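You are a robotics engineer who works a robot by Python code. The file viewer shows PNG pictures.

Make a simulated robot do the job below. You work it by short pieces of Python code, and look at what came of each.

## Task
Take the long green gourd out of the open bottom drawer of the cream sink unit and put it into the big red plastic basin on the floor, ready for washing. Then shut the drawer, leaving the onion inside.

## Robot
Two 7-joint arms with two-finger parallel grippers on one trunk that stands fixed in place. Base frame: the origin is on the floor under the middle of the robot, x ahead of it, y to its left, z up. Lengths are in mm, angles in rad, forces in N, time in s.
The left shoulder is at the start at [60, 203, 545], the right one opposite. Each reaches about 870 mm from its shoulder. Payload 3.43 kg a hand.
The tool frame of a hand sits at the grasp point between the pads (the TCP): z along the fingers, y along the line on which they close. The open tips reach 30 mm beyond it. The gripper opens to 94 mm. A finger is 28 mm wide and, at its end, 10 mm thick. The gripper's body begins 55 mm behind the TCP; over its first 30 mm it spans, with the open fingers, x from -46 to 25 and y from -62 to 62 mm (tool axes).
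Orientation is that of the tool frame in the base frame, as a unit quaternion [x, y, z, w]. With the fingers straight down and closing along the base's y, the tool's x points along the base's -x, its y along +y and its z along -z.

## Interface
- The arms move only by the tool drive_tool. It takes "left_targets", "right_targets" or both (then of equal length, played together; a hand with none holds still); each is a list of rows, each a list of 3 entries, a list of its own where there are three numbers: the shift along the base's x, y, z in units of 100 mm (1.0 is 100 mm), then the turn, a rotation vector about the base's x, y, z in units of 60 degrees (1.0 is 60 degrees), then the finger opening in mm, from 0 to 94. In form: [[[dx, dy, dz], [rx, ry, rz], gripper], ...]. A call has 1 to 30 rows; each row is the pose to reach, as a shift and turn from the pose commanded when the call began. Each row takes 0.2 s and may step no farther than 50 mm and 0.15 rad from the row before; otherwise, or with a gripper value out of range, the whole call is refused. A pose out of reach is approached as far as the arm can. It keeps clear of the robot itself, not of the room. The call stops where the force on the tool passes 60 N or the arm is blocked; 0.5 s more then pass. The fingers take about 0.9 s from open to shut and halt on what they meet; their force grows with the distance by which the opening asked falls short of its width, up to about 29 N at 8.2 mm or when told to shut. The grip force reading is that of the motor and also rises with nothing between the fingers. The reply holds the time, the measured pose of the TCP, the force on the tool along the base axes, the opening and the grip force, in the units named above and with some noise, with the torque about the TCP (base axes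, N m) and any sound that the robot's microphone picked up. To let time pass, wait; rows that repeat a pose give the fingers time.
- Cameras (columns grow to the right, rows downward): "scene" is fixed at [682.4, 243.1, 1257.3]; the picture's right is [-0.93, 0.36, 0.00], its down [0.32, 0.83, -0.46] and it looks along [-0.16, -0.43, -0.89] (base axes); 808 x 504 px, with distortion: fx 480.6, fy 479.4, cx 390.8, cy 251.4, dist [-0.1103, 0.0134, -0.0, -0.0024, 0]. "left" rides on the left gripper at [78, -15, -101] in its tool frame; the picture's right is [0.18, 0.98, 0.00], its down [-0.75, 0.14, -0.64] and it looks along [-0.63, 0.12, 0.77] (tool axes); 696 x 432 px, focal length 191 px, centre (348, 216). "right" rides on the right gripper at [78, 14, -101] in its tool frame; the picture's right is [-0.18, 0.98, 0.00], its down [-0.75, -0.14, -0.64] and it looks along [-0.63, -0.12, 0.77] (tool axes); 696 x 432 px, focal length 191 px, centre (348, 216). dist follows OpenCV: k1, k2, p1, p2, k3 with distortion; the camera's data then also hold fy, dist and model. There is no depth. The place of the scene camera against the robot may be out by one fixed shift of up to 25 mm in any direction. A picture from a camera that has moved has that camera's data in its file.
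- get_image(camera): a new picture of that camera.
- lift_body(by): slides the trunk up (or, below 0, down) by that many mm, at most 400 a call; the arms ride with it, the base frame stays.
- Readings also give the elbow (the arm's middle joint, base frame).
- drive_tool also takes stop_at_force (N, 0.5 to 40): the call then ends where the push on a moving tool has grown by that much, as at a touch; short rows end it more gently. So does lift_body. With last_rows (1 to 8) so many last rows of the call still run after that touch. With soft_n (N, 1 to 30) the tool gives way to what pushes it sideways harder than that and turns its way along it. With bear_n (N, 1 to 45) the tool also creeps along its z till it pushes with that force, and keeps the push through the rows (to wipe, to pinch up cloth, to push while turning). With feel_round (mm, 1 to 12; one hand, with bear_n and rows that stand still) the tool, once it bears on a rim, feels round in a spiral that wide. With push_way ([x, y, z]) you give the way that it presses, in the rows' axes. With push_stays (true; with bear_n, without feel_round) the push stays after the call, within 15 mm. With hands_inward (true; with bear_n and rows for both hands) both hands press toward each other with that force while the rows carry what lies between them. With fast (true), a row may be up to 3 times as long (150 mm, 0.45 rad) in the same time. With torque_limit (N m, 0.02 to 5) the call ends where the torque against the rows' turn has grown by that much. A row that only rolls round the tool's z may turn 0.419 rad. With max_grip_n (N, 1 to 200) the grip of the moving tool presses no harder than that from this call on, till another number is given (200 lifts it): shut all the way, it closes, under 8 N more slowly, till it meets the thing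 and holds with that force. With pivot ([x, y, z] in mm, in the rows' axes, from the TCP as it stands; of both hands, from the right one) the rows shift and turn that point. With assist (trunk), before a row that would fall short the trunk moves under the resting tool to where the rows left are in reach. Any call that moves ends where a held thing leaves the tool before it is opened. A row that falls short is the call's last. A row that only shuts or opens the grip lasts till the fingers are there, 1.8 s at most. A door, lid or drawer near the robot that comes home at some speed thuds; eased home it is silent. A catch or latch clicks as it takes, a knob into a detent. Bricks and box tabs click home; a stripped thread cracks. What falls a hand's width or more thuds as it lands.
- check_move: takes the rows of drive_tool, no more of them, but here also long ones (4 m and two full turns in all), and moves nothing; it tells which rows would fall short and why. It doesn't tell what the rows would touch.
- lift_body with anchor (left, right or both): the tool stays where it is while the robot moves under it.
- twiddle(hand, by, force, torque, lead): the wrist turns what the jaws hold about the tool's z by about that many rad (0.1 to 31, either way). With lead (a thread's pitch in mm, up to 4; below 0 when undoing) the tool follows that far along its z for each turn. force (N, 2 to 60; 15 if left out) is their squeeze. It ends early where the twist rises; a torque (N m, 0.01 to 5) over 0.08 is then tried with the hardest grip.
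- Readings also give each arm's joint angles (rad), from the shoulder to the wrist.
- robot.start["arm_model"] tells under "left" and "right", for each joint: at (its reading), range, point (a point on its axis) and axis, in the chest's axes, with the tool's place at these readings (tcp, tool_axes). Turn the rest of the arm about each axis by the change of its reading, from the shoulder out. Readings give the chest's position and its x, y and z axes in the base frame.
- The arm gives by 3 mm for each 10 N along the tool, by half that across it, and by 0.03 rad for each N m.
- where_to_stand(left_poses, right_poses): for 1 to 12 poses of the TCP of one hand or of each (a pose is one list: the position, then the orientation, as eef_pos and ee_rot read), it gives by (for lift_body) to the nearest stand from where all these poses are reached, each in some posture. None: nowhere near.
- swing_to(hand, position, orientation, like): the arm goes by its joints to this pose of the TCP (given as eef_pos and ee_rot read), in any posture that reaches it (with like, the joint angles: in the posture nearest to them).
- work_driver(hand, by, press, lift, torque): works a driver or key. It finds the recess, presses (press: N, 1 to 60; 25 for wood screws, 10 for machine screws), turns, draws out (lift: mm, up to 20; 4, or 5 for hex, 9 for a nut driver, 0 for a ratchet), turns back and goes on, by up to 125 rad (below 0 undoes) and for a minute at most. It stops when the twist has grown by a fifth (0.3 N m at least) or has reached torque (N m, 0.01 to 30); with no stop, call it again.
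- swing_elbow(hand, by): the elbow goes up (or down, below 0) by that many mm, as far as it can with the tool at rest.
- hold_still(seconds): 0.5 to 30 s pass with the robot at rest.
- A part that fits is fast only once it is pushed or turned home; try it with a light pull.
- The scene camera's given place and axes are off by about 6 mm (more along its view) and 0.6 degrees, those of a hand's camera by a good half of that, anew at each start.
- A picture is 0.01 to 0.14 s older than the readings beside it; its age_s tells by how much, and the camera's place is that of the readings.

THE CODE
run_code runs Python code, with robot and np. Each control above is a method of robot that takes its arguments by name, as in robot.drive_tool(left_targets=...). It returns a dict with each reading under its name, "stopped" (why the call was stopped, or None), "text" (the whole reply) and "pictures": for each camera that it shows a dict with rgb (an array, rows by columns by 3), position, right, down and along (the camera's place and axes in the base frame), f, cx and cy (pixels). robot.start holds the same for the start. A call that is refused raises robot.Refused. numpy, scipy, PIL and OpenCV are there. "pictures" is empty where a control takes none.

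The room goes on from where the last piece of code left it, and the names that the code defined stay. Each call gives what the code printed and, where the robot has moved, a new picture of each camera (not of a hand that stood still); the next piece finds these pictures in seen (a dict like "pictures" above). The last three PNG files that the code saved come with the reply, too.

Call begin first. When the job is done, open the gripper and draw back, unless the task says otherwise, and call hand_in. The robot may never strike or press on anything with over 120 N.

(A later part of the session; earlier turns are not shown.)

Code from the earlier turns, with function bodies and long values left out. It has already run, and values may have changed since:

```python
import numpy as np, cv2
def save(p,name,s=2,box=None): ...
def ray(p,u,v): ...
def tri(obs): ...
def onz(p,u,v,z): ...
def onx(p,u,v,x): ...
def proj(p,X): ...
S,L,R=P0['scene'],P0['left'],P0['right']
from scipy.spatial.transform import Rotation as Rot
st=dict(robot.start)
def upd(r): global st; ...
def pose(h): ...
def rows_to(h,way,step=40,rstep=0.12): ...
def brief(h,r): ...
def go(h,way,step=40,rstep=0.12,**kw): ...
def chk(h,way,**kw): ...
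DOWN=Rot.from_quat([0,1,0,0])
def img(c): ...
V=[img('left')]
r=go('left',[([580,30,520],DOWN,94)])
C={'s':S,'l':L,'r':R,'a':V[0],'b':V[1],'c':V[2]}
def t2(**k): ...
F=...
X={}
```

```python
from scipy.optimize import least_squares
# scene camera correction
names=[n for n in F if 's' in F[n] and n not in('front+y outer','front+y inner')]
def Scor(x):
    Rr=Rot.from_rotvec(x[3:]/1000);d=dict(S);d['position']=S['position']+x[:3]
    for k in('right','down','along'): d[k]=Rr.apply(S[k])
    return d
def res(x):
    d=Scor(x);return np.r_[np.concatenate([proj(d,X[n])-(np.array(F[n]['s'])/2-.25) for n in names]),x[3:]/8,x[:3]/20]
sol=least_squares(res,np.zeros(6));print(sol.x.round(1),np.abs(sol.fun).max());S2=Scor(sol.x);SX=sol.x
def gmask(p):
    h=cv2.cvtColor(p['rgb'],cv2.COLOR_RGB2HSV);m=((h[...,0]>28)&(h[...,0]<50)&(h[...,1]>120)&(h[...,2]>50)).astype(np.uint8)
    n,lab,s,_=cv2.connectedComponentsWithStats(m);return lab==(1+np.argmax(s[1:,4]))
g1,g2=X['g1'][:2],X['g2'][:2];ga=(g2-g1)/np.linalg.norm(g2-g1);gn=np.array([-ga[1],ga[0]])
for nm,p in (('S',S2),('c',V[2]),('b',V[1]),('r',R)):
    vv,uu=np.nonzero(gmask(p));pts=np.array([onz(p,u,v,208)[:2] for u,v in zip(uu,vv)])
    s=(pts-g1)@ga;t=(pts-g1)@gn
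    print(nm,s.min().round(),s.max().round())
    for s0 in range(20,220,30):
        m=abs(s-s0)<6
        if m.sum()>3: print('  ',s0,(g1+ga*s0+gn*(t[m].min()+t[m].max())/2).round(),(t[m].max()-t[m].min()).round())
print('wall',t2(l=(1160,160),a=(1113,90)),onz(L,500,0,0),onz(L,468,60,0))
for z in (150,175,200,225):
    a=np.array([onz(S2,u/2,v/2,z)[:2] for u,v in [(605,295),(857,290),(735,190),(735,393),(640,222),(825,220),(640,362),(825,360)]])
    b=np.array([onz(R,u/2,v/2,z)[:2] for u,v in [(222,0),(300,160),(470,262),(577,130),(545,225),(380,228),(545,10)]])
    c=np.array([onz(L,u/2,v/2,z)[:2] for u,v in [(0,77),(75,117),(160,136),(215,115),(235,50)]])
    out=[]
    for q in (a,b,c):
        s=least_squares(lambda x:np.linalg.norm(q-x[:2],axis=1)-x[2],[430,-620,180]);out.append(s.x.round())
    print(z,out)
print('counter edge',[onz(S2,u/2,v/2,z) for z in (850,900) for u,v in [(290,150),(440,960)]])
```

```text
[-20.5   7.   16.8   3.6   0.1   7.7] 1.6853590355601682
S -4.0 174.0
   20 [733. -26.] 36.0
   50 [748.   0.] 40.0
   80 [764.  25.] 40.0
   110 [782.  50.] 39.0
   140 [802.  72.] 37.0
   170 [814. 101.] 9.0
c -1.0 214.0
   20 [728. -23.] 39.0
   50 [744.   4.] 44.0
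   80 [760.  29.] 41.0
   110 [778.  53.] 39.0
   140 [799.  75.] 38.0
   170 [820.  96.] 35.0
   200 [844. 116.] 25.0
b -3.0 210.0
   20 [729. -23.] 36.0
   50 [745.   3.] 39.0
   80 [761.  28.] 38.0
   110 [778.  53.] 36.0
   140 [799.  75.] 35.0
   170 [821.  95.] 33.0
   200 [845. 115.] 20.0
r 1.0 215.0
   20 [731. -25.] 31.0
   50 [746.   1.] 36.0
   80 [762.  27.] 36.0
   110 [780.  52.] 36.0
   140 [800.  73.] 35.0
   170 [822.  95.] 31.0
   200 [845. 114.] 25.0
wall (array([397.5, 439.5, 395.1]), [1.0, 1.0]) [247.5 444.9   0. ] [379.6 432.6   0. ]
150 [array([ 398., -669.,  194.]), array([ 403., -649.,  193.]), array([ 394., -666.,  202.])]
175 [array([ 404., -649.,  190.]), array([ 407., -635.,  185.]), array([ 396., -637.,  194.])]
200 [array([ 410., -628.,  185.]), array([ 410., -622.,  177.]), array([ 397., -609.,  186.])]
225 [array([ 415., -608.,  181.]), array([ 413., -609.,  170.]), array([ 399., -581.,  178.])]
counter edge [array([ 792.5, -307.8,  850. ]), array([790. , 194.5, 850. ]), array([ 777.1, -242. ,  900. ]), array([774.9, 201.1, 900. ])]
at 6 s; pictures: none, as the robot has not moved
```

```python
AM=robot.start['arm_model']
def fk(h,q,chest=None):
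    m=AM[h];chest=np.array([2.7,-0.6,543.1]) if chest is None else np.array(chest,float)
    CA=np.array(robot.start['chest axes']).T
    Rc=np.eye(3);t=np.zeros(3);pts=[];axs=[]
    for i in range(7):
        p=np.array(m['point'][i]);a=np.array(m['axis'][i]);a=a/np.linalg.norm(a)
        pts.append(Rc@p+t);axs.append(Rc@a)
        Ri=Rot.from_rotvec(a*(q[i]-m['at'][i])).as_matrix()
        t=t+Rc@(p-Ri@p);Rc=Rc@Ri
    tcp=Rc@np.array(m['tcp'])+t;T=Rc@np.array(m['tool_axes']).T
    return np.array(pts)@CA.T+chest,np.array(axs)@CA.T,CA@tcp+chest,CA@T
pts,axs,tcp,T=fk('left',st['left_joint angles']);print(pts.round(),tcp.round(1),T.round(2),st['left_eef_pos'])
def boxd(P,lo,hi):
    lo=np.array(lo);hi=np.array(hi);d=np.maximum(lo-P,P-hi)
    return np.linalg.norm(np.maximum(d,0),axis=-1)+np.minimum(d.max(-1),0)
def obstacles(dx=0):
    return {'front':([417+dx,-228,150],[437+dx,346,443]),'hnd':([378+dx,-42,365],[420+dx,160,400]),
 'side-':([435+dx,-200,150],[930,-180,383]),'side+':([435+dx,296,150],[930,318,383]),
 'cab':([815,-1500,444],[1400,400,900]),'cab2':([815,-1500,0],[1400,-200,900]),'h2':([769,-43,510],[817,160,530]),'h3':([769,-43,653],[817,160,673]),'h4':([769,-43,780],[817,160,820]),
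 'top':([775,-1500,840],[1400,440,900]),'wall':([-500,432,0],[1400,600,2000])}
def spheres(h,q,chest=None):
    pts,axs,tcp,T=fk(h,q,chest);Sp=[]
    for s in np.linspace(0,1,10): Sp.append(('upper',pts[1]+(pts[3]-pts[1])*s,50))
    for s in (-1,1): Sp.append(('elbow',pts[3]+axs[3]*20*s,55))
    for s in np.linspace(0,1,16): Sp.append(('fore',pts[3]+(pts[5]-pts[3])*s,46-8*s))
    for s in (-1,1): Sp.append(('wrist',pts[5]+axs[5]*20*s,42))
    for z in (-170,-140,-110): Sp.append(('hand',tcp+T@[0,0,z],45))
    for x in (-30,10):
        for y in (-50,0,50):
            for z in(-70,-100): Sp.append(('hand',tcp+T@[x,y,z],20))
    Sp.append(('cam',tcp+T@[84,14 if h=='right' else -14,-110],32))
    return Sp
def clear(h,q,chest=None,dx=0,top=3):
    Sp=spheres(h,q,chest);P=np.array([s[1] for s in Sp]);r=np.array([s[2] for s in Sp]);out=[]
    for n,(lo,hi) in obstacles(dx).items():
        d=boxd(P,lo,hi)-r;i=d.argmin();out.append((round(float(d[i])),n,Sp[i][0]))
    return sorted(out)[:top]
def ik(h,p,Rm,chest,q0,up=True):
    lim=np.array(AM[h]['range'])
    def f(q,w):
        pts,axs,tcp,T=fk(h,q,chest)
        return np.r_[tcp-p,300*Rot.from_matrix(T@Rm.T).as_rotvec(),w*(1100-pts[3][2])]
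    s=least_squares(f,np.clip(q0,lim[:,0]+.06,lim[:,1]-.06),bounds=(lim[:,0]+.05,lim[:,1]-.05),args=(0.02,),max_nfev=60)
    return s.x,np.linalg.norm(s.fun[:6])
def toolR(t,a,flip=False):
    Rr=Rot.from_euler('z',a,degrees=True)*Rot.from_euler('y',-t,degrees=True)*DOWN
    return Rr*Rot.from_euler('z',180,degrees=True) if flip else Rr
print(toolR(40,20).as_matrix().round(2))
import time;t0=time.time()
for h in('right','left'):
  for G in ([776,45,212],[740,-8,212]):
    for dz in (-60,0,60):
        for t,a in ((30,20),(45,20),(45,35),(55,20)):
            q,e=ik(h,np.array(G),toolR(t,a).as_matrix(),[2.7,-.6,543+dz],robot.start[h+'_joint angles'])
            print(h,G,dz,t,a,round(e,1),q.round(2),clear(h,q,[2.7,-.6,543+dz],top=2))
print(time.time()-t0)
```

```text
[[ 61. 147. 392.]
 [ 61. 203. 544.]
 [126. 201. 624.]
 [301. 179. 792.]
 [399. 135. 793.]
 [576.  32. 727.]
 [576.  32. 657.]] [577.8  31.7 521.6] [[-1.    0.01  0.01]
 [ 0.01  1.   -0.  ]
 [-0.01 -0.   -1.  ]] [578.2, 31.2, 520.0]
[[-0.72 -0.34  0.6 ]
 [-0.26  0.94  0.22]
 [-0.64  0.   -0.77]]
right [776, 45, 212] -60 30 20 1.2 [-0.34  1.61 -0.33  0.45  0.01  0.67 -0.03] [(-29, 'front', 'fore'), (24, 'hnd', 'fore')]
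right [776, 45, 212] -60 45 20 0.4 [-0.39  1.46 -0.33  0.92  0.12  0.1  -0.14] [(-1, 'front', 'fore'), (46, 'hnd', 'fore')]
right [776, 45, 212] -60 45 35 0.4 [-0.32  1.47 -0.34  0.85  0.97  0.29 -1.19] [(-2, 'front', 'fore'), (56, 'hnd', 'fore')]
right [776, 45, 212] -60 55 20 0.3 [-0.39  1.45 -0.33  1.05 -0.08 -0.19  0.07] [(-10, 'front', 'fore'), (37, 'hnd', 'fore')]
right [776, 45, 212] 0 30 20 7.4 [-0.26  1.78 -0.22  0.26 -0.13  0.67 -0.  ] [(-33, 'front', 'fore'), (21, 'hnd', 'fore')]
right [776, 45, 212] 0 45 20 0.4 [-0.33  1.61 -0.33  0.77  0.14  0.09 -0.16] [(2, 'front', 'fore'), (49, 'hnd', 'fore')]
right [776, 45, 212] 0 45 35 0.5 [-0.27  1.63 -0.34  0.69  0.99  0.29 -1.21] [(-1, 'front', 'fore'), (57, 'hnd', 'fore')]
right [776, 45, 212] 0 55 20 0.4 [-0.34  1.6  -0.33  0.9  -0.08 -0.21  0.06] [(-7, 'front', 'fore'), (39, 'hnd', 'fore')]
right [776, 45, 212] 60 30 20 22.3 [-0.22  1.88 -0.15  0.23 -0.23  0.58  0.02] [(-16, 'front', 'fore'), (35, 'hnd', 'fore')]
right [776, 45, 212] 60 45 20 0.9 [-0.26  1.83 -0.34  0.47  0.08  0.16 -0.09] [(-13, 'front', 'fore'), (36, 'hnd', 'fore')]
right [776, 45, 212] 60 45 35 2.6 [-0.17  1.88 -0.35  0.31  0.73  0.36 -0.95] [(-27, 'front', 'fore'), (38, 'hnd', 'fore')]
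right [776, 45, 212] 60 55 20 0.5 [-0.27  1.8  -0.34  0.65 -0.1  -0.16  0.09] [(-16, 'front', 'fore'), (32, 'hnd', 'fore')]
right [740, -8, 212] -60 30 20 0.3 [-0.36  1.34 -0.35  1.03  0.11  0.36 -0.18] [(28, 'front', 'fore'), (75, 'side-', 'wrist')]
right [740, -8, 212] -60 45 20 0.2 [-0.38  1.3  -0.35  1.26 -0.58 -0.11  0.51] [(15, 'front', 'fore'), (66, 'side-', 'wrist')]
right [740, -8, 212] -60 45 35 0.3 [-0.31  1.3  -0.36  1.21  1.63  0.29 -1.94] [(19, 'front', 'fore'), (42, 'side-', 'fore')]
right [740, -8, 212] -60 55 20 0.2 [-0.37  1.31 -0.35  1.35 -0.2  -0.38  0.14] [(-1, 'front', 'fore'), (53, 'hnd', 'fore')]
right [740, -8, 212] 0 30 20 0.3 [-0.32  1.48 -0.34  0.93  0.13  0.32 -0.19] [(37, 'front', 'fore'), (75, 'side-', 'wrist')]
right [740, -8, 212] 0 45 20 0.3 [-0.32  1.44 -0.34  1.16 -0.42 -0.15  0.35] [(23, 'front', 'fore'), (64, 'side-', 'wrist')]
right [740, -8, 212] 0 45 35 0.3 [-0.26  1.44 -0.35  1.1   1.77  0.29 -2.08] [(27, 'front', 'fore'), (43, 'side-', 'fore')]
right [740, -8, 212] 0 55 20 0.2 [-0.31  1.46 -0.34  1.24 -0.18 -0.42  0.12] [(6, 'front', 'fore'), (54, 'side-', 'wrist')]
right [740, -8, 212] 60 30 20 0.4 [-0.26  1.64 -0.34  0.75  0.13  0.32 -0.19] [(37, 'front', 'fore'), (75, 'side-', 'wrist')]
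right [740, -8, 212] 60 45 20 0.3 [-0.27  1.6  -0.34  1.01 -0.39 -0.16  0.32] [(25, 'front', 'fore'), (64, 'side-', 'wrist')]
right [740, -8, 212] 60 45 35 0.3 [-0.2   1.6  -0.34  0.94  1.79  0.3  -2.1 ] [(28, 'front', 'fore'), (43, 'side-', 'fore')]
right [740, -8, 212] 60 55 20 0.3 [-0.26  1.62 -0.34  1.07 -0.18 -0.42  0.11] [(7, 'front', 'fore'), (54, 'side-', 'wrist')]
left [776, 45, 212] -60 30 20 0.8 [-0.33  1.55 -0.33  0.57 -0.46  0.75  0.93] [(-13, 'front', 'fore'), (33, 'hnd', 'fore')]
left [776, 45, 212] -60 45 20 0.4 [-0.4   1.47 -0.33  0.89 -1.12  0.53  1.59] [(-4, 'front', 'fore'), (41, 'hnd', 'fore')]
left [776, 45, 212] -60 45 35 0.8 [-0.39  1.63 -0.32  0.56 -0.93  0.83  1.56] [(-37, 'front', 'fore'), (8, 'hnd', 'fore')]
left [776, 45, 212] -60 55 20 0.4 [-0.42  1.49 -0.33  0.98 -1.6   0.57  2.07] [(-16, 'front', 'fore'), (28, 'hnd', 'fore')]
left [776, 45, 212] 0 30 20 2.5 [-0.26  1.74 -0.33  0.33 -0.45  0.78  0.91] [(-23, 'front', 'fore'), (23, 'hnd', 'fore')]
left [776, 45, 212] 0 45 20 0.5 [-0.34  1.63 -0.33  0.74 -1.14  0.52  1.61] [(-1, 'front', 'fore'), (44, 'hnd', 'fore')]
left [776, 45, 212] 0 45 35 5.0 [-0.32  1.84 -0.36  0.28 -0.86  0.86  1.49] [(-51, 'front', 'fore'), (-7, 'hnd', 'fore')]
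left [776, 45, 212] 0 55 20 0.4 [-0.36  1.65 -0.33  0.83 -1.61  0.57  2.08] [(-14, 'front', 'fore'), (29, 'hnd', 'fore')]
left [776, 45, 212] 60 30 20 16.3 [-0.22  1.87 -0.43  0.24 -0.37  0.72  0.92] [(-14, 'front', 'fore'), (32, 'hnd', 'fore')]
left [776, 45, 212] 60 45 20 1.3 [-0.26  1.86 -0.34  0.41 -1.02  0.56  1.47] [(-20, 'front', 'fore'), (26, 'hnd', 'fore')]
left [776, 45, 212] 60 45 35 21.8 [-0.32  1.97 -0.81  0.23 -0.42  0.76  1.5 ] [(-38, 'front', 'fore'), (7, 'hnd', 'fore')]
left [776, 45, 212] 60 55 20 0.8 [-0.29  1.86 -0.34  0.53 -1.5   0.57  1.95] [(-27, 'front', 'fore'), (15, 'hnd', 'fore')]
left [740, -8, 212] -60 30 20 0.5 [-0.45  1.49 -0.32  0.78 -0.56  0.7   1.12] [(3, 'front', 'fore'), (49, 'hnd', 'fore')]
left [740, -8, 212] -60 45 20 0.3 [-0.51  1.46 -0.32  1.   -1.2   0.57  1.76] [(-8, 'front', 'fore'), (37, 'hnd', 'fore')]
left [740, -8, 212] -60 45 35 0.6 [-0.5   1.6  -0.31  0.71 -0.98  0.86  1.71] [(-27, 'front', 'fore'), (16, 'hnd', 'fore')]
left [740, -8, 212] -60 55 20 0.3 [-0.53  1.49 -0.31  1.07 -1.59  0.65  2.15] [(-25, 'front', 'fore'), (18, 'hnd', 'fore')]
left [740, -8, 212] 0 30 20 0.6 [-0.4   1.64 -0.32  0.63 -0.57  0.68  1.14] [(7, 'front', 'fore'), (52, 'hnd', 'fore')]
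left [740, -8, 212] 0 45 20 0.4 [-0.46  1.61 -0.31  0.87 -1.23  0.57  1.8 ] [(-3, 'front', 'fore'), (41, 'hnd', 'fore')]
left [740, -8, 212] 0 45 35 1.1 [-0.44  1.78 -0.31  0.48 -0.96  0.87  1.68] [(-33, 'front', 'fore'), (10, 'hnd', 'fore')]
left [740, -8, 212] 0 55 20 0.4 [-0.48  1.64 -0.31  0.92 -1.61  0.65  2.18] [(-22, 'front', 'fore'), (21, 'hnd', 'fore')]
left [740, -8, 212] 60 30 20 3.5 [-0.31  1.88 -0.33  0.29 -0.53  0.75  1.07] [(-13, 'front', 'fore'), (33, 'hnd', 'fore')]
left [740, -8, 212] 60 45 20 0.6 [-0.4   1.8  -0.32  0.64 -1.19  0.58  1.75] [(-9, 'front', 'fore'), (35, 'hnd', 'fore')]
left [740, -8, 212] 60 45 35 13.0 [-0.4   1.99 -0.59  0.24 -0.65  0.85  1.61] [(-45, 'front', 'fore'), (0, 'hnd', 'fore')]
left [740, -8, 212] 60 55 20 0.5 [-0.41  1.83 -0.32  0.68 -1.56  0.64  2.11] [(-29, 'front', 'fore'), (15, 'hnd', 'fore')]
8.15970253944397
at 6 s; pictures: none, as the robot has not moved
```

```python
h='right'
for G in ([744,-2,212],[752,11,212]):
    for dz in (0,30):
        for t,a in ((25,40),(30,40),(35,40),(30,55),(35,55),(40,55)):
            q,e=ik(h,np.array(G),toolR(t,a).as_matrix(),[2.7,-.6,543+dz],robot.start[h+'_joint angles'])
            print(h,G,dz,t,a,round(e,1),q.round(2),clear(h,q,[2.7,-.6,543+dz],top=3))
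r=go('left',[([540,60,620],DOWN,94),([510,190,660],DOWN,94)])
print(clear('left',st['left_joint angles']))
```

```text
right [744, -2, 212] 0 25 40 0.6 [-0.24  1.57 -0.34  0.64  0.32  0.64 -0.69] [(22, 'front', 'fore'), (61, 'side-', 'wrist'), (85, 'hnd', 'fore')]
right [744, -2, 212] 0 30 40 0.4 [-0.25  1.52 -0.34  0.79  0.5   0.5  -0.87] [(30, 'front', 'fore'), (52, 'side-', 'wrist'), (93, 'hnd', 'fore')]
right [744, -2, 212] 0 35 40 0.4 [-0.25  1.49 -0.34  0.89  0.77  0.4  -1.15] [(32, 'front', 'fore'), (44, 'side-', 'wrist'), (96, 'hnd', 'fore')]
right [744, -2, 212] 0 30 55 0.7 [-0.19  1.59 -0.34  0.59  0.56  0.71 -1.15] [(12, 'front', 'fore'), (34, 'side-', 'wrist'), (89, 'hnd', 'fore')]
right [744, -2, 212] 0 35 55 0.5 [-0.19  1.55 -0.34  0.7   0.76  0.63 -1.34] [(19, 'front', 'fore'), (24, 'side-', 'wrist'), (97, 'hnd', 'fore')]
right [744, -2, 212] 0 40 55 0.5 [-0.18  1.53 -0.35  0.78  0.98  0.59 -1.56] [(15, 'side-', 'wrist'), (19, 'front', 'fore'), (102, 'hnd', 'fore')]
right [744, -2, 212] 30 25 40 0.8 [-0.21  1.67 -0.34  0.52  0.31  0.66 -0.68] [(18, 'front', 'fore'), (61, 'side-', 'wrist'), (81, 'hnd', 'fore')]
right [744, -2, 212] 30 30 40 0.5 [-0.22  1.61 -0.34  0.69  0.5   0.5  -0.87] [(29, 'front', 'fore'), (52, 'side-', 'wrist'), (92, 'hnd', 'fore')]
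right [744, -2, 212] 30 35 40 0.4 [-0.22  1.57 -0.34  0.81  0.78  0.39 -1.15] [(32, 'front', 'fore'), (45, 'side-', 'wrist'), (96, 'hnd', 'fore')]
right [744, -2, 212] 30 30 55 1.2 [-0.15  1.7  -0.35  0.44  0.54  0.74 -1.12] [(4, 'front', 'fore'), (34, 'side-', 'wrist'), (83, 'hnd', 'elbow')]
right [744, -2, 212] 30 35 55 0.7 [-0.15  1.65 -0.35  0.59  0.74  0.65 -1.33] [(15, 'front', 'fore'), (24, 'side-', 'wrist'), (95, 'hnd', 'fore')]
right [744, -2, 212] 30 40 55 0.6 [-0.14  1.62 -0.35  0.67  0.96  0.6  -1.55] [(15, 'side-', 'wrist'), (17, 'front', 'fore'), (100, 'hnd', 'fore')]
right [752, 11, 212] 0 25 40 1.1 [-0.23  1.66 -0.34  0.46  0.28  0.73 -0.62] [(0, 'front', 'fore'), (65, 'hnd', 'fore'), (74, 'side-', 'wrist')]
right [752, 11, 212] 0 30 40 0.6 [-0.25  1.58 -0.34  0.66  0.44  0.55 -0.78] [(18, 'front', 'fore'), (64, 'side-', 'wrist'), (81, 'hnd', 'fore')]
right [752, 11, 212] 0 35 40 0.4 [-0.25  1.54 -0.34  0.79  0.68  0.43 -1.03] [(24, 'front', 'fore'), (56, 'side-', 'wrist'), (86, 'hnd', 'fore')]
right [752, 11, 212] 0 30 55 1.6 [-0.17  1.69 -0.34  0.39  0.5   0.8  -1.05] [(-12, 'front', 'fore'), (47, 'side-', 'wrist'), (61, 'hnd', 'elbow')]
right [752, 11, 212] 0 35 55 0.8 [-0.18  1.62 -0.34  0.56  0.69  0.68 -1.24] [(3, 'front', 'fore'), (36, 'side-', 'wrist'), (82, 'hnd', 'elbow')]
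right [752, 11, 212] 0 40 55 0.6 [-0.18  1.59 -0.34  0.66  0.9   0.62 -1.46] [(8, 'front', 'fore'), (27, 'side-', 'wrist'), (89, 'hnd', 'fore')]
right [752, 11, 212] 30 25 40 3.8 [-0.19  1.78 -0.33  0.29  0.24  0.77 -0.6 ] [(-11, 'front', 'fore'), (56, 'hnd', 'elbow'), (70, 'side-', 'elbow')]
right [752, 11, 212] 30 30 40 0.8 [-0.21  1.68 -0.34  0.54  0.42  0.57 -0.77] [(14, 'front', 'fore'), (64, 'side-', 'wrist'), (77, 'hnd', 'fore')]
right [752, 11, 212] 30 35 40 0.5 [-0.22  1.62 -0.34  0.69  0.67  0.43 -1.02] [(23, 'front', 'fore'), (56, 'side-', 'wrist'), (85, 'hnd', 'fore')]
right [752, 11, 212] 30 30 55 6.4 [-0.1   1.78 -0.04  0.26  0.13  0.8  -0.98] [(-19, 'front', 'fore'), (46, 'side-', 'wrist'), (64, 'hnd', 'elbow')]
right [752, 11, 212] 30 35 55 1.6 [-0.14  1.74 -0.35  0.39  0.65  0.72 -1.2 ] [(-9, 'front', 'fore'), (36, 'side-', 'wrist'), (72, 'hnd', 'elbow')]
right [752, 11, 212] 30 40 55 0.8 [-0.14  1.69 -0.35  0.53  0.87  0.64 -1.42] [(2, 'front', 'fore'), (27, 'side-', 'wrist'), (85, 'hnd', 'fore')]
left stopped None t 8.5 pos [511.0, 189.3, 658.8] rot [0.0, 1.0, -0.004, 0.001] F [0.1, 0.3, -0.3] T [-0.03, -0.06, -0.01] w 93.9 gf 0.0 elbow [198.4, 268.4, 854.2] q [-0.309, 0.333, -0.059, 1.403, -0.314, 1.494, 0.288] chest [2.6, -0.4, 543.1]
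[(89, 'wall', 'elbow'), (210, 'h4', 'hand'), (216, 'h3', 'hand')]
at 8 s; pictures: scene, left
```

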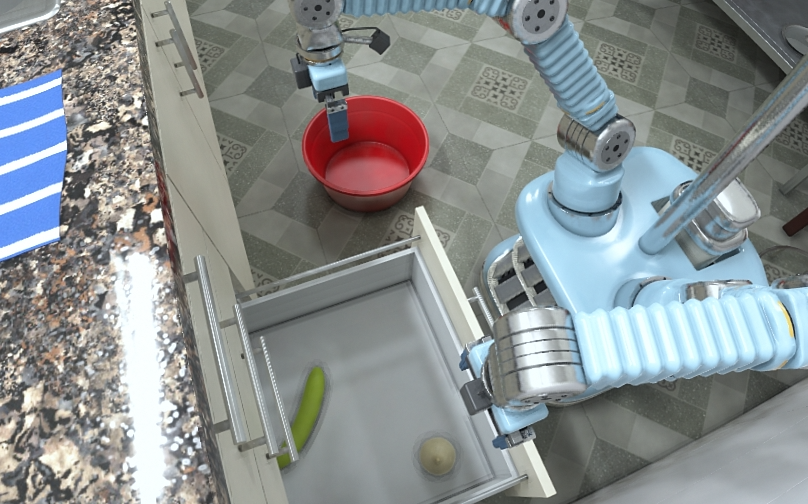

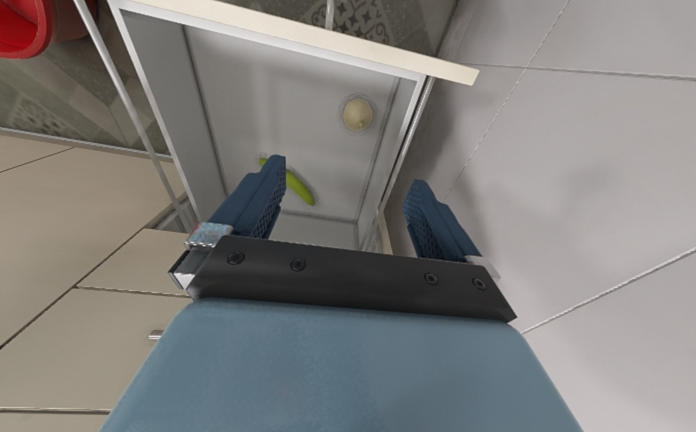

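```python
RG=toolR(35,40)
def cl(h,dx=0): print('clear',clear(h,st[h+'_joint angles'],st['chest position'],dx=dx,top=4))
way=[([620,-150,620],toolR(15,25),80),([660,-50,480],RG,80)]
chk('right',way+[([690,-30,330],RG,80),([750,15,226],RG,80)])
r=go('right',way);cl('right')
```

```text
every row is in reach
right stopped None t 11.6 pos [658.4, -50.5, 480.4] rot [-0.327, 0.896, 0.104, 0.282] F [0.6, 0.7, 0.4] T [-0.04, -0.03, -0.02] w 80.2 gf 0.0 elbow [306.1, -255.3, 784.1] q [-0.113, 0.698, 0.14, 1.546, -0.255, 0.454, -0.379] chest [2.7, -0.1, 543.1]
clear [(89, 'h2', 'hand'), (106, 'front', 'cam'), (116, 'cab', 'hand'), (119, 'side-', 'cam')]
at 12 s; pictures: scene, right
```

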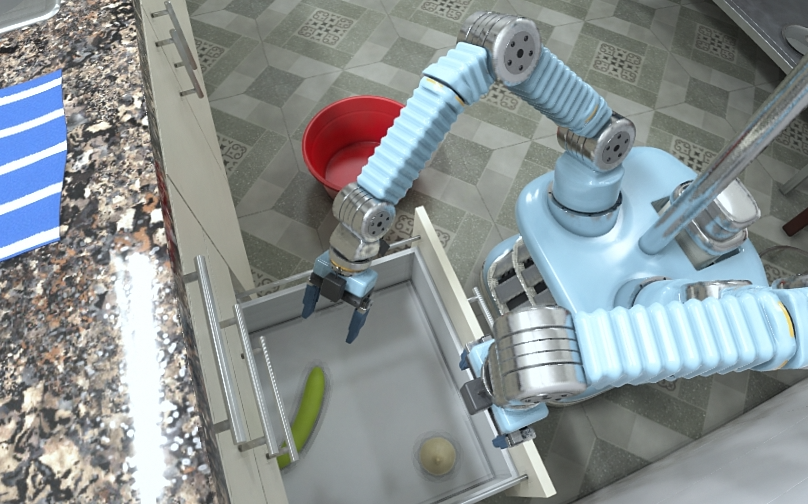

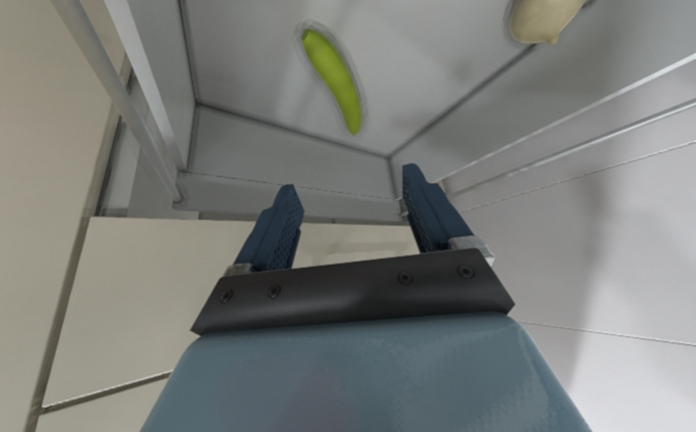

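```python
W=[seen['right']]
r=go('right',[([700,-25,320],RG,80)],step=25);cl('right')
W.append(img('right'))
save(W[0],'w0.png');save(W[1],'w1.png')
```

```text
right stopped None t 13.4 pos [700.8, -24.1, 320.6] rot [-0.325, 0.897, 0.101, 0.284] F [-0.2, -0.5, 0.3] T [-0.01, -0.03, 0.0] w 80.2 gf 0.0 elbow [380.2, -220.2, 676.8] q [-0.082, 1.08, 0.098, 1.353, -0.29, 0.253, -0.407] chest [2.8, 1.5, 543.9]
clear [(51, 'side-', 'cam'), (85, 'cab', 'hand'), (94, 'h2', 'hand'), (105, 'front', 'fore')]
at 13 s; pictures: scene, right, w0.png, w1.png
```

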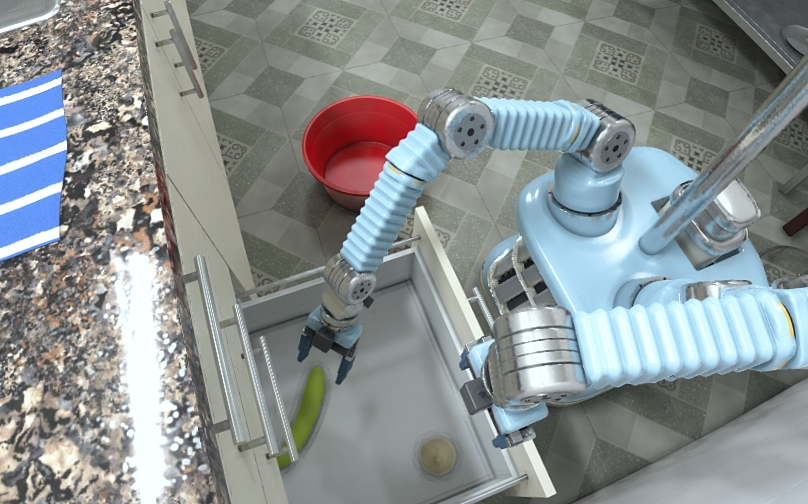

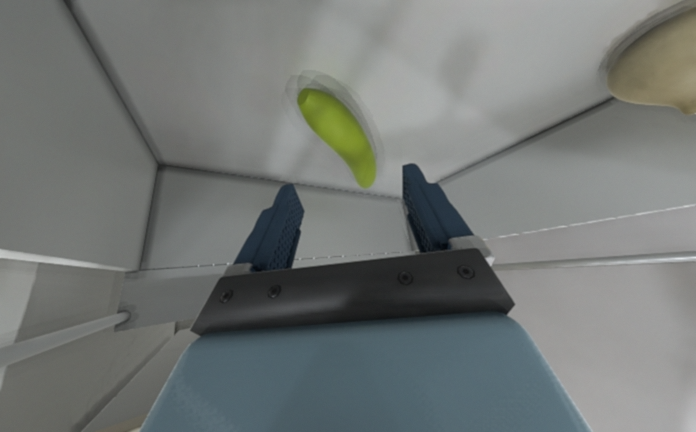

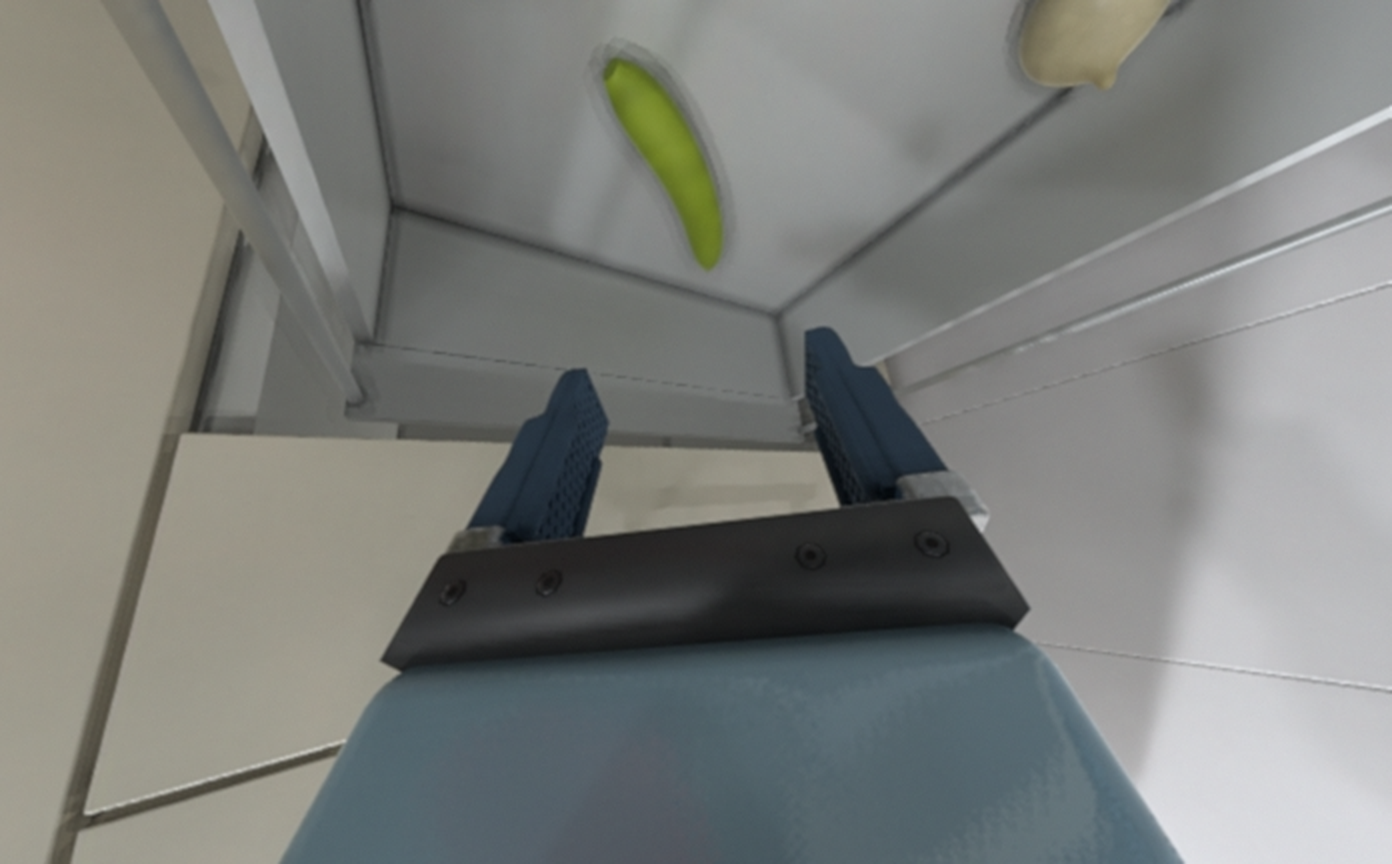

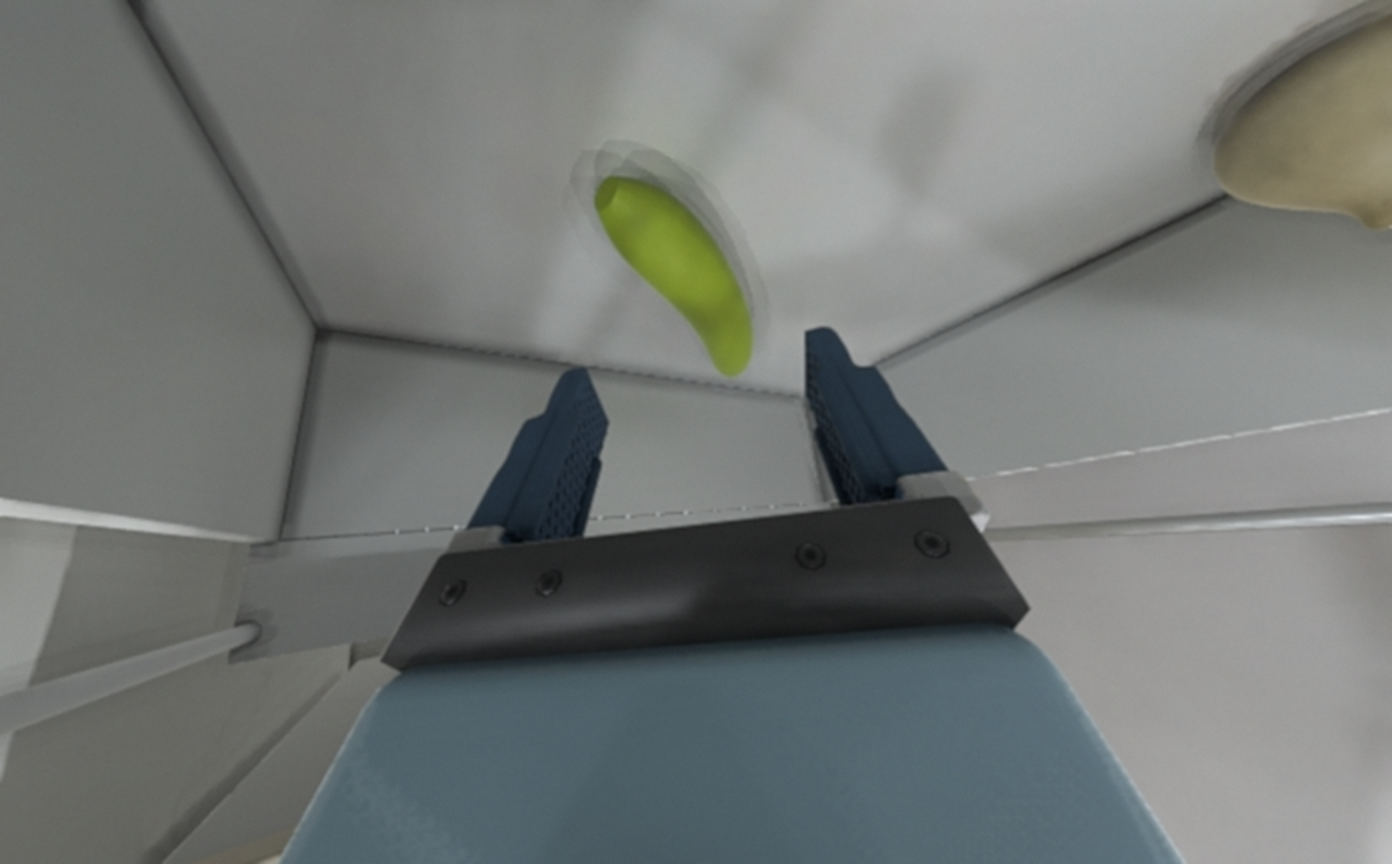

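```python
C['w']=W[0];C['x']=W[1]
print(t2(w=(611,69),x=(605,194)),t2(w=(611,69),x=(605,194),r=(908,284),c=(609,344)))
print(t2(w=(707,267),x=(732,374)),t2(w=(707,267),x=(732,374),c=(724,445),r=(1002,347)))
print('corner b-y',t2(w=(396,207),x=(318,330),b=(590,419)))
print('corner b+y',t2(w=(778,316),x=(803,398),r=(1098,360),a=(720,442)))
print('dr2 corner',t2(w=(182,434),a=(272,455),r=(822,455)))
for nm,p in (('w',W[0]),('x',W[1])):
    vv,uu=np.nonzero(gmask(p));pts=np.array([onz(p,u,v,209)[:2] for u,v in zip(uu,vv)])
    s=(pts-g1)@ga;t=(pts-g1)@gn
    print(nm,s.min().round(),s.max().round())
    for s0 in range(20,220,30):
        m=abs(s-s0)<4
        if m.sum()>3: print('  ',s0,(g1+ga*s0+gn*(t[m].min()+t[m].max())/2).round(),(t[m].max()-t[m].min()).round())
for G in ([753,13,209],[762,27,209],[771,40,209]):
  for t,a in ((35,40),(38,42),(40,45)):
    Rm=toolR(t,a).as_matrix();p=np.array(G)-19*Rm[:,2]
    q,e=ik('right',p,Rm,st['chest position'],st['right_joint angles']);print(G,t,a,p.round(),round(e,1),q.round(2),clear('right',q,st['chest position']),fk('right',q)[0][3].round())
```

```text
(array([725.3, -42.5, 210.6]), [0.4, 0.4]) (array([724.9, -44.5, 212. ]), [2.1, 1.4, 3.0, 2.3])
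(array([857.8, 121.5, 214.3]), [0.6, 0.6]) (array([857.9, 120.8, 213.3]), [1.1, 1.6, 3.2, 2.9])
corner b-y (array([ 922.2, -177.4,  197.5]), [2.8, 1.0, 2.0])
corner b+y (array([928.1, 300.7, 193.5]), [3.0, 4.0, 2.6, 2.6])
dr2 corner (array([ 816.6, -223. ,  447. ]), [1.7, 0.7, 1.4])
w 0.0 220.0
   20 [731. -25.] 33.0
   50 [746.   1.] 41.0
   80 [762.  27.] 40.0
   110 [780.  52.] 38.0
   140 [799.  75.] 35.0
   170 [821.  95.] 32.0
   200 [845. 115.] 27.0
x -2.0 222.0
   20 [730. -24.] 38.0
   50 [747.   1.] 45.0
   80 [763.  26.] 44.0
   110 [781.  51.] 39.0
   140 [800.  74.] 35.0
   170 [822.  95.] 32.0
   200 [845. 115.] 26.0
[753, 13, 209] 35 40 [745.   6. 225.] 0.4 [-0.27  1.47 -0.34  0.9   0.75  0.4  -1.11] [(40, 'front', 'fore'), (52, 'side-', 'wrist'), (100, 'hnd', 'fore')] [ 397. -129.  572.]
[753, 13, 209] 38 42 [744.   5. 224.] 0.3 [-0.26  1.46 -0.34  0.94  0.96  0.39 -1.35] [(38, 'front', 'fore'), (45, 'side-', 'wrist'), (101, 'hnd', 'fore')] [ 398. -133.  573.]
[753, 13, 209] 40 45 [744.   4. 224.] 0.3 [-0.24  1.46 -0.35  0.93  1.08  0.42 -1.52] [(36, 'front', 'fore'), (38, 'side-', 'wrist'), (102, 'hnd', 'fore')] [ 399. -139.  570.]
[762, 27, 209] 35 40 [754.  20. 225.] 0.4 [-0.27  1.52 -0.34  0.79  0.64  0.44 -0.98] [(32, 'front', 'fore'), (65, 'side-', 'wrist'), (90, 'hnd', 'fore')] [ 397. -122.  555.]
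[762, 27, 209] 38 42 [753.  19. 224.] 0.4 [-0.26  1.51 -0.34  0.83  0.84  0.41 -1.21] [(32, 'front', 'fore'), (58, 'side-', 'wrist'), (92, 'hnd', 'fore')] [ 398. -127.  557.]
[762, 27, 209] 40 45 [753.  18. 224.] 0.4 [-0.24  1.51 -0.34  0.83  0.96  0.44 -1.38] [(29, 'front', 'fore'), (50, 'side-', 'wrist'), (93, 'hnd', 'fore')] [ 399. -132.  555.]
[771, 40, 209] 35 40 [763.  33. 225.] 0.6 [-0.26  1.59 -0.34  0.65  0.54  0.5  -0.86] [(18, 'front', 'fore'), (77, 'hnd', 'fore'), (77, 'side-', 'wrist')] [ 395. -117.  533.]
[771, 40, 209] 38 42 [762.  32. 224.] 0.5 [-0.26  1.57 -0.34  0.7   0.72  0.45 -1.07] [(20, 'front', 'fore'), (69, 'side-', 'wrist'), (80, 'hnd', 'fore')] [ 396. -121.  538.]
[771, 40, 209] 40 45 [762.  31. 224.] 0.5 [-0.24  1.57 -0.34  0.71  0.85  0.47 -1.24] [(18, 'front', 'fore'), (61, 'side-', 'wrist'), (81, 'hnd', 'fore')] [ 397. -126.  536.]
at 13 s; pictures: none, as the robot has not moved
```

```python
RG=toolR(37,42);zt=RG.as_matrix()[:,2]
PG=np.array([755,21,227.]);print(zt)
r=go('right',[(PG-48*zt,RG,80)],step=15);cl('right')
```

```text
[ 0.44723572  0.40269285 -0.79863551]
right stopped None t 15.5 pos [732.2, 1.3, 266.1] rot [-0.341, 0.885, 0.115, 0.296] F [0.3, -1.2, 1.2] T [0.01, -0.01, -0.02] w 80.2 gf 0.0 elbow [400.4, -204.5, 601.8] q [-0.033, 1.309, 0.188, 1.077, -0.311, 0.3, -0.506] chest [2.9, 1.5, 543.8]
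clear [(51, 'side-', 'wrist'), (67, 'front', 'fore'), (87, 'cab', 'hand'), (110, 'h2', 'hand')]
at 16 s; pictures: scene, right
```

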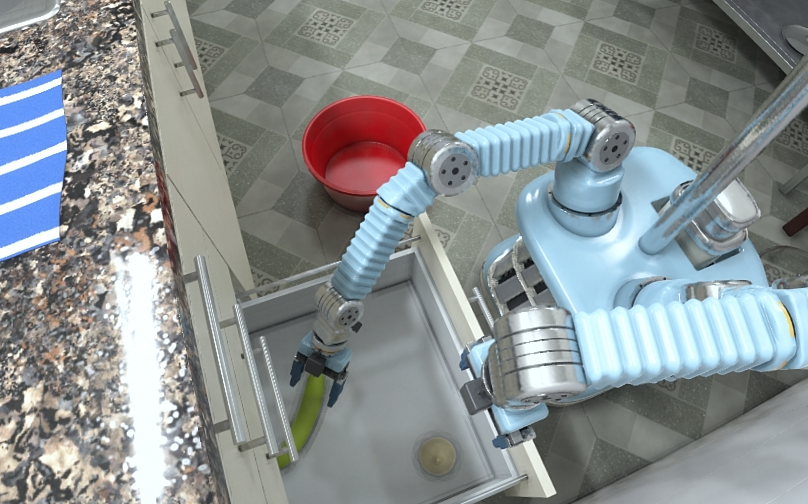

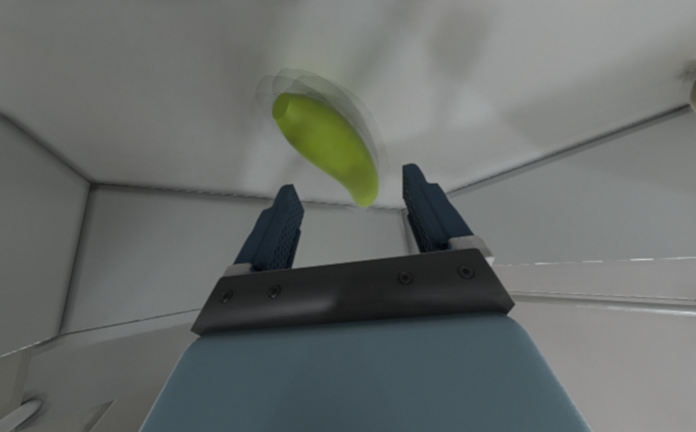

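```python
r=go('right',[(PG-15*zt,RG,80)],step=8,stop_at_force=5);cl('right')
if not r['stopped'] and clear('right',st['right_joint angles'],st['chest position'])[0][0]>28:
    r=go('right',[(PG,RG,80)],step=4,stop_at_force=4);cl('right')
save(img('scene'),'s.png',4,(230,150,500,490))
```

```text
right stopped None t 17.3 pos [749.9, 14.4, 238.9] rot [-0.342, 0.885, 0.116, 0.295] F [0.2, -1.4, -0.7] T [-0.03, -0.02, -0.01] w 80.2 gf 0.1 elbow [402.9, -187.9, 556.4] q [-0.04, 1.443, 0.213, 0.883, -0.312, 0.363, -0.539] chest [3.0, 1.5, 543.8]
clear [(40, 'front', 'fore'), (55, 'side-', 'wrist'), (99, 'cab', 'hand'), (110, 'h2', 'wrist')]
right stopped None t 18.5 pos [754.8, 23.4, 227.0] rot [-0.339, 0.885, 0.111, 0.3] F [-0.2, -0.8, 1.0] T [-0.02, 0.0, 0.0] w 80.2 gf 0.1 elbow [403.4, -172.5, 546.0] q [-0.054, 1.497, 0.206, 0.808, -0.312, 0.37, -0.534] chest [3.0, 1.6, 543.8]
clear [(27, 'front', 'fore'), (61, 'side-', 'wrist'), (106, 'hnd', 'fore'), (107, 'cab', 'hand')]
at 19 s; pictures: scene, right, s.png
```

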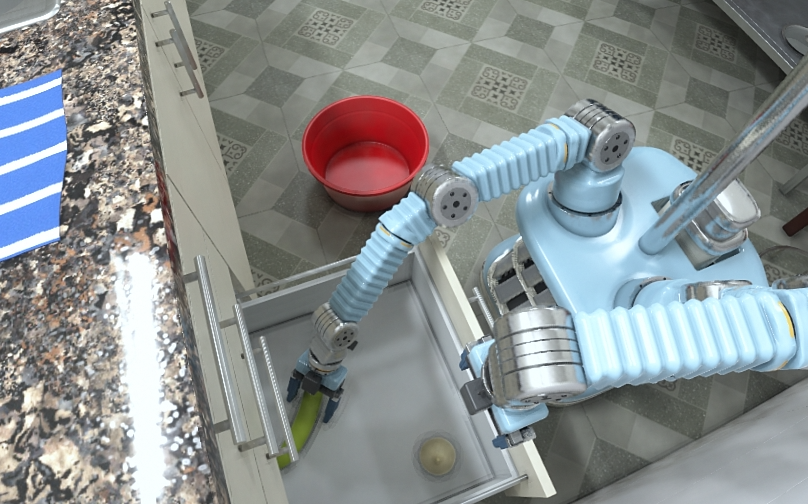

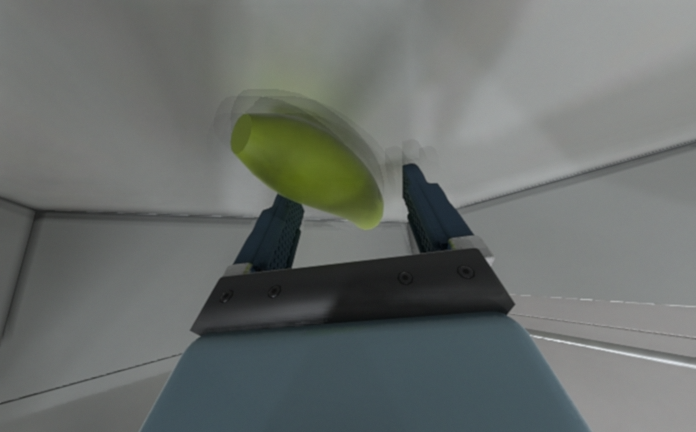

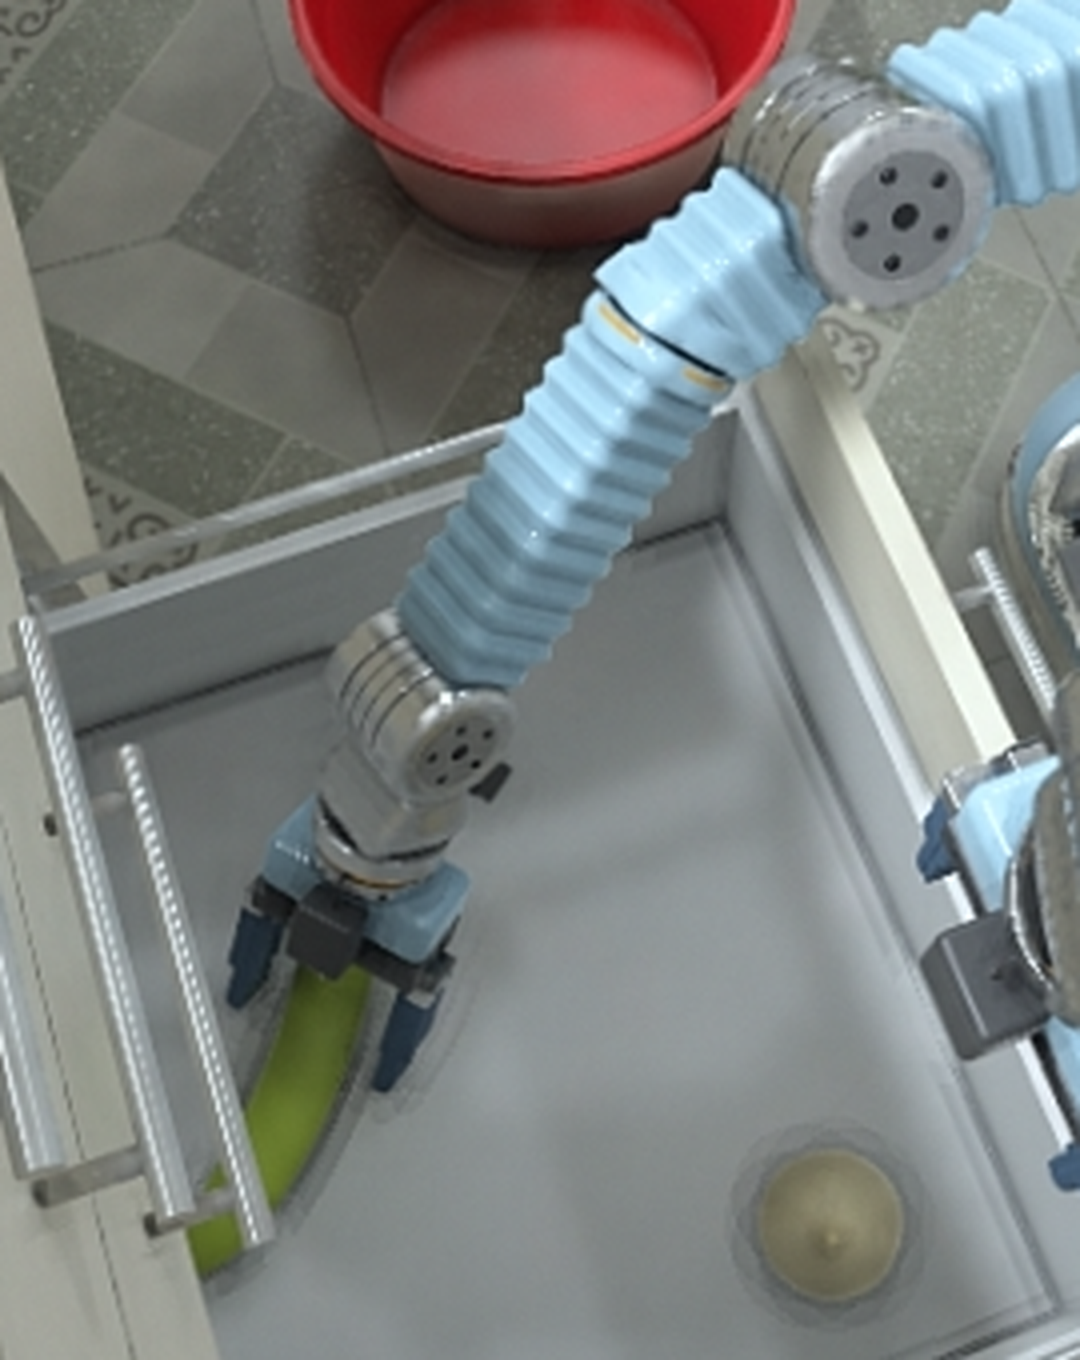

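```python
r=go('right',[(PG+[0,1,-3],RG,80)],step=2,stop_at_force=3);cl('right')
r=upd(robot.drive_tool(right_targets=[[[0,0,0],[0,0,0],0]]*3,max_grip_n=22));brief('right',r)
```

```text
right stopped None t 19.4 pos [756.3, 21.6, 223.9] rot [-0.338, 0.886, 0.113, 0.296] F [-0.1, 0.3, -0.1] T [0.03, 0.01, -0.02] w 80.2 gf 0.0 elbow [403.8, -174.4, 538.2] q [-0.049, 1.51, 0.216, 0.789, -0.309, 0.387, -0.543] chest [3.0, 1.6, 543.8]
clear [(24, 'front', 'fore'), (60, 'side-', 'fore'), (104, 'hnd', 'fore'), (111, 'cab', 'hand')]
right stopped None t 21.5 pos [754.7, 20.5, 224.6] rot [-0.338, 0.887, 0.111, 0.295] F [1.2, 0.2, 1.6] T [0.04, 0.0, -0.01] w 38.4 gf 17.8 elbow [401.7, -174.3, 539.1] q [-0.054, 1.504, 0.208, 0.794, -0.311, 0.386, -0.536] chest [2.8, 1.6, 543.9]
at 22 s; pictures: scene, right
```

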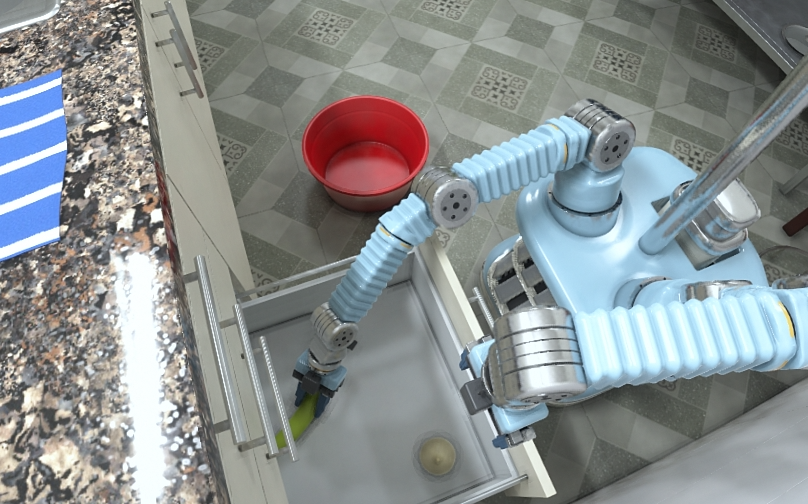

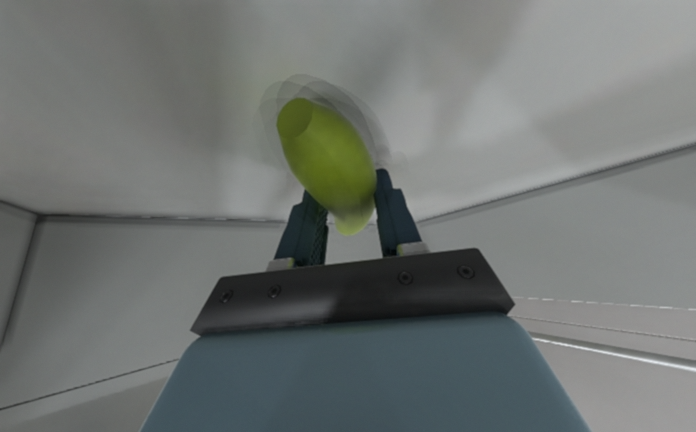

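```python
r=go('right',[([748,16,245],RG,0),([680,-15,285],RG,0)],step=12);cl('right')
r=upd(robot.hold_still(seconds=0.8));brief('right',r)
```

```text
right stopped None t 24.1 pos [679.1, -14.7, 283.6] rot [-0.341, 0.885, 0.116, 0.294] F [-0.5, -0.1, -1.8] T [-0.06, 0.04, 0.01] w 38.4 gf 17.7 elbow [385.4, -226.9, 657.6] q [-0.042, 1.121, 0.127, 1.431, -0.305, 0.131, -0.457] chest [3.0, 1.5, 543.8]
clear [(49, 'side-', 'wrist'), (74, 'front', 'fore'), (121, 'cab', 'hand'), (133, 'h2', 'hand')]
right stopped None t 24.9 pos [679.2, -14.7, 283.5] rot [-0.341, 0.885, 0.116, 0.294] F [-0.3, -0.1, -2.2] T [-0.05, 0.08, 0.01] w 38.4 gf 17.8 elbow [385.4, -226.9, 657.6] q [-0.042, 1.121, 0.127, 1.431, -0.305, 0.131, -0.457] chest [2.9, 1.5, 543.8]
at 25 s; pictures: scene, right
```

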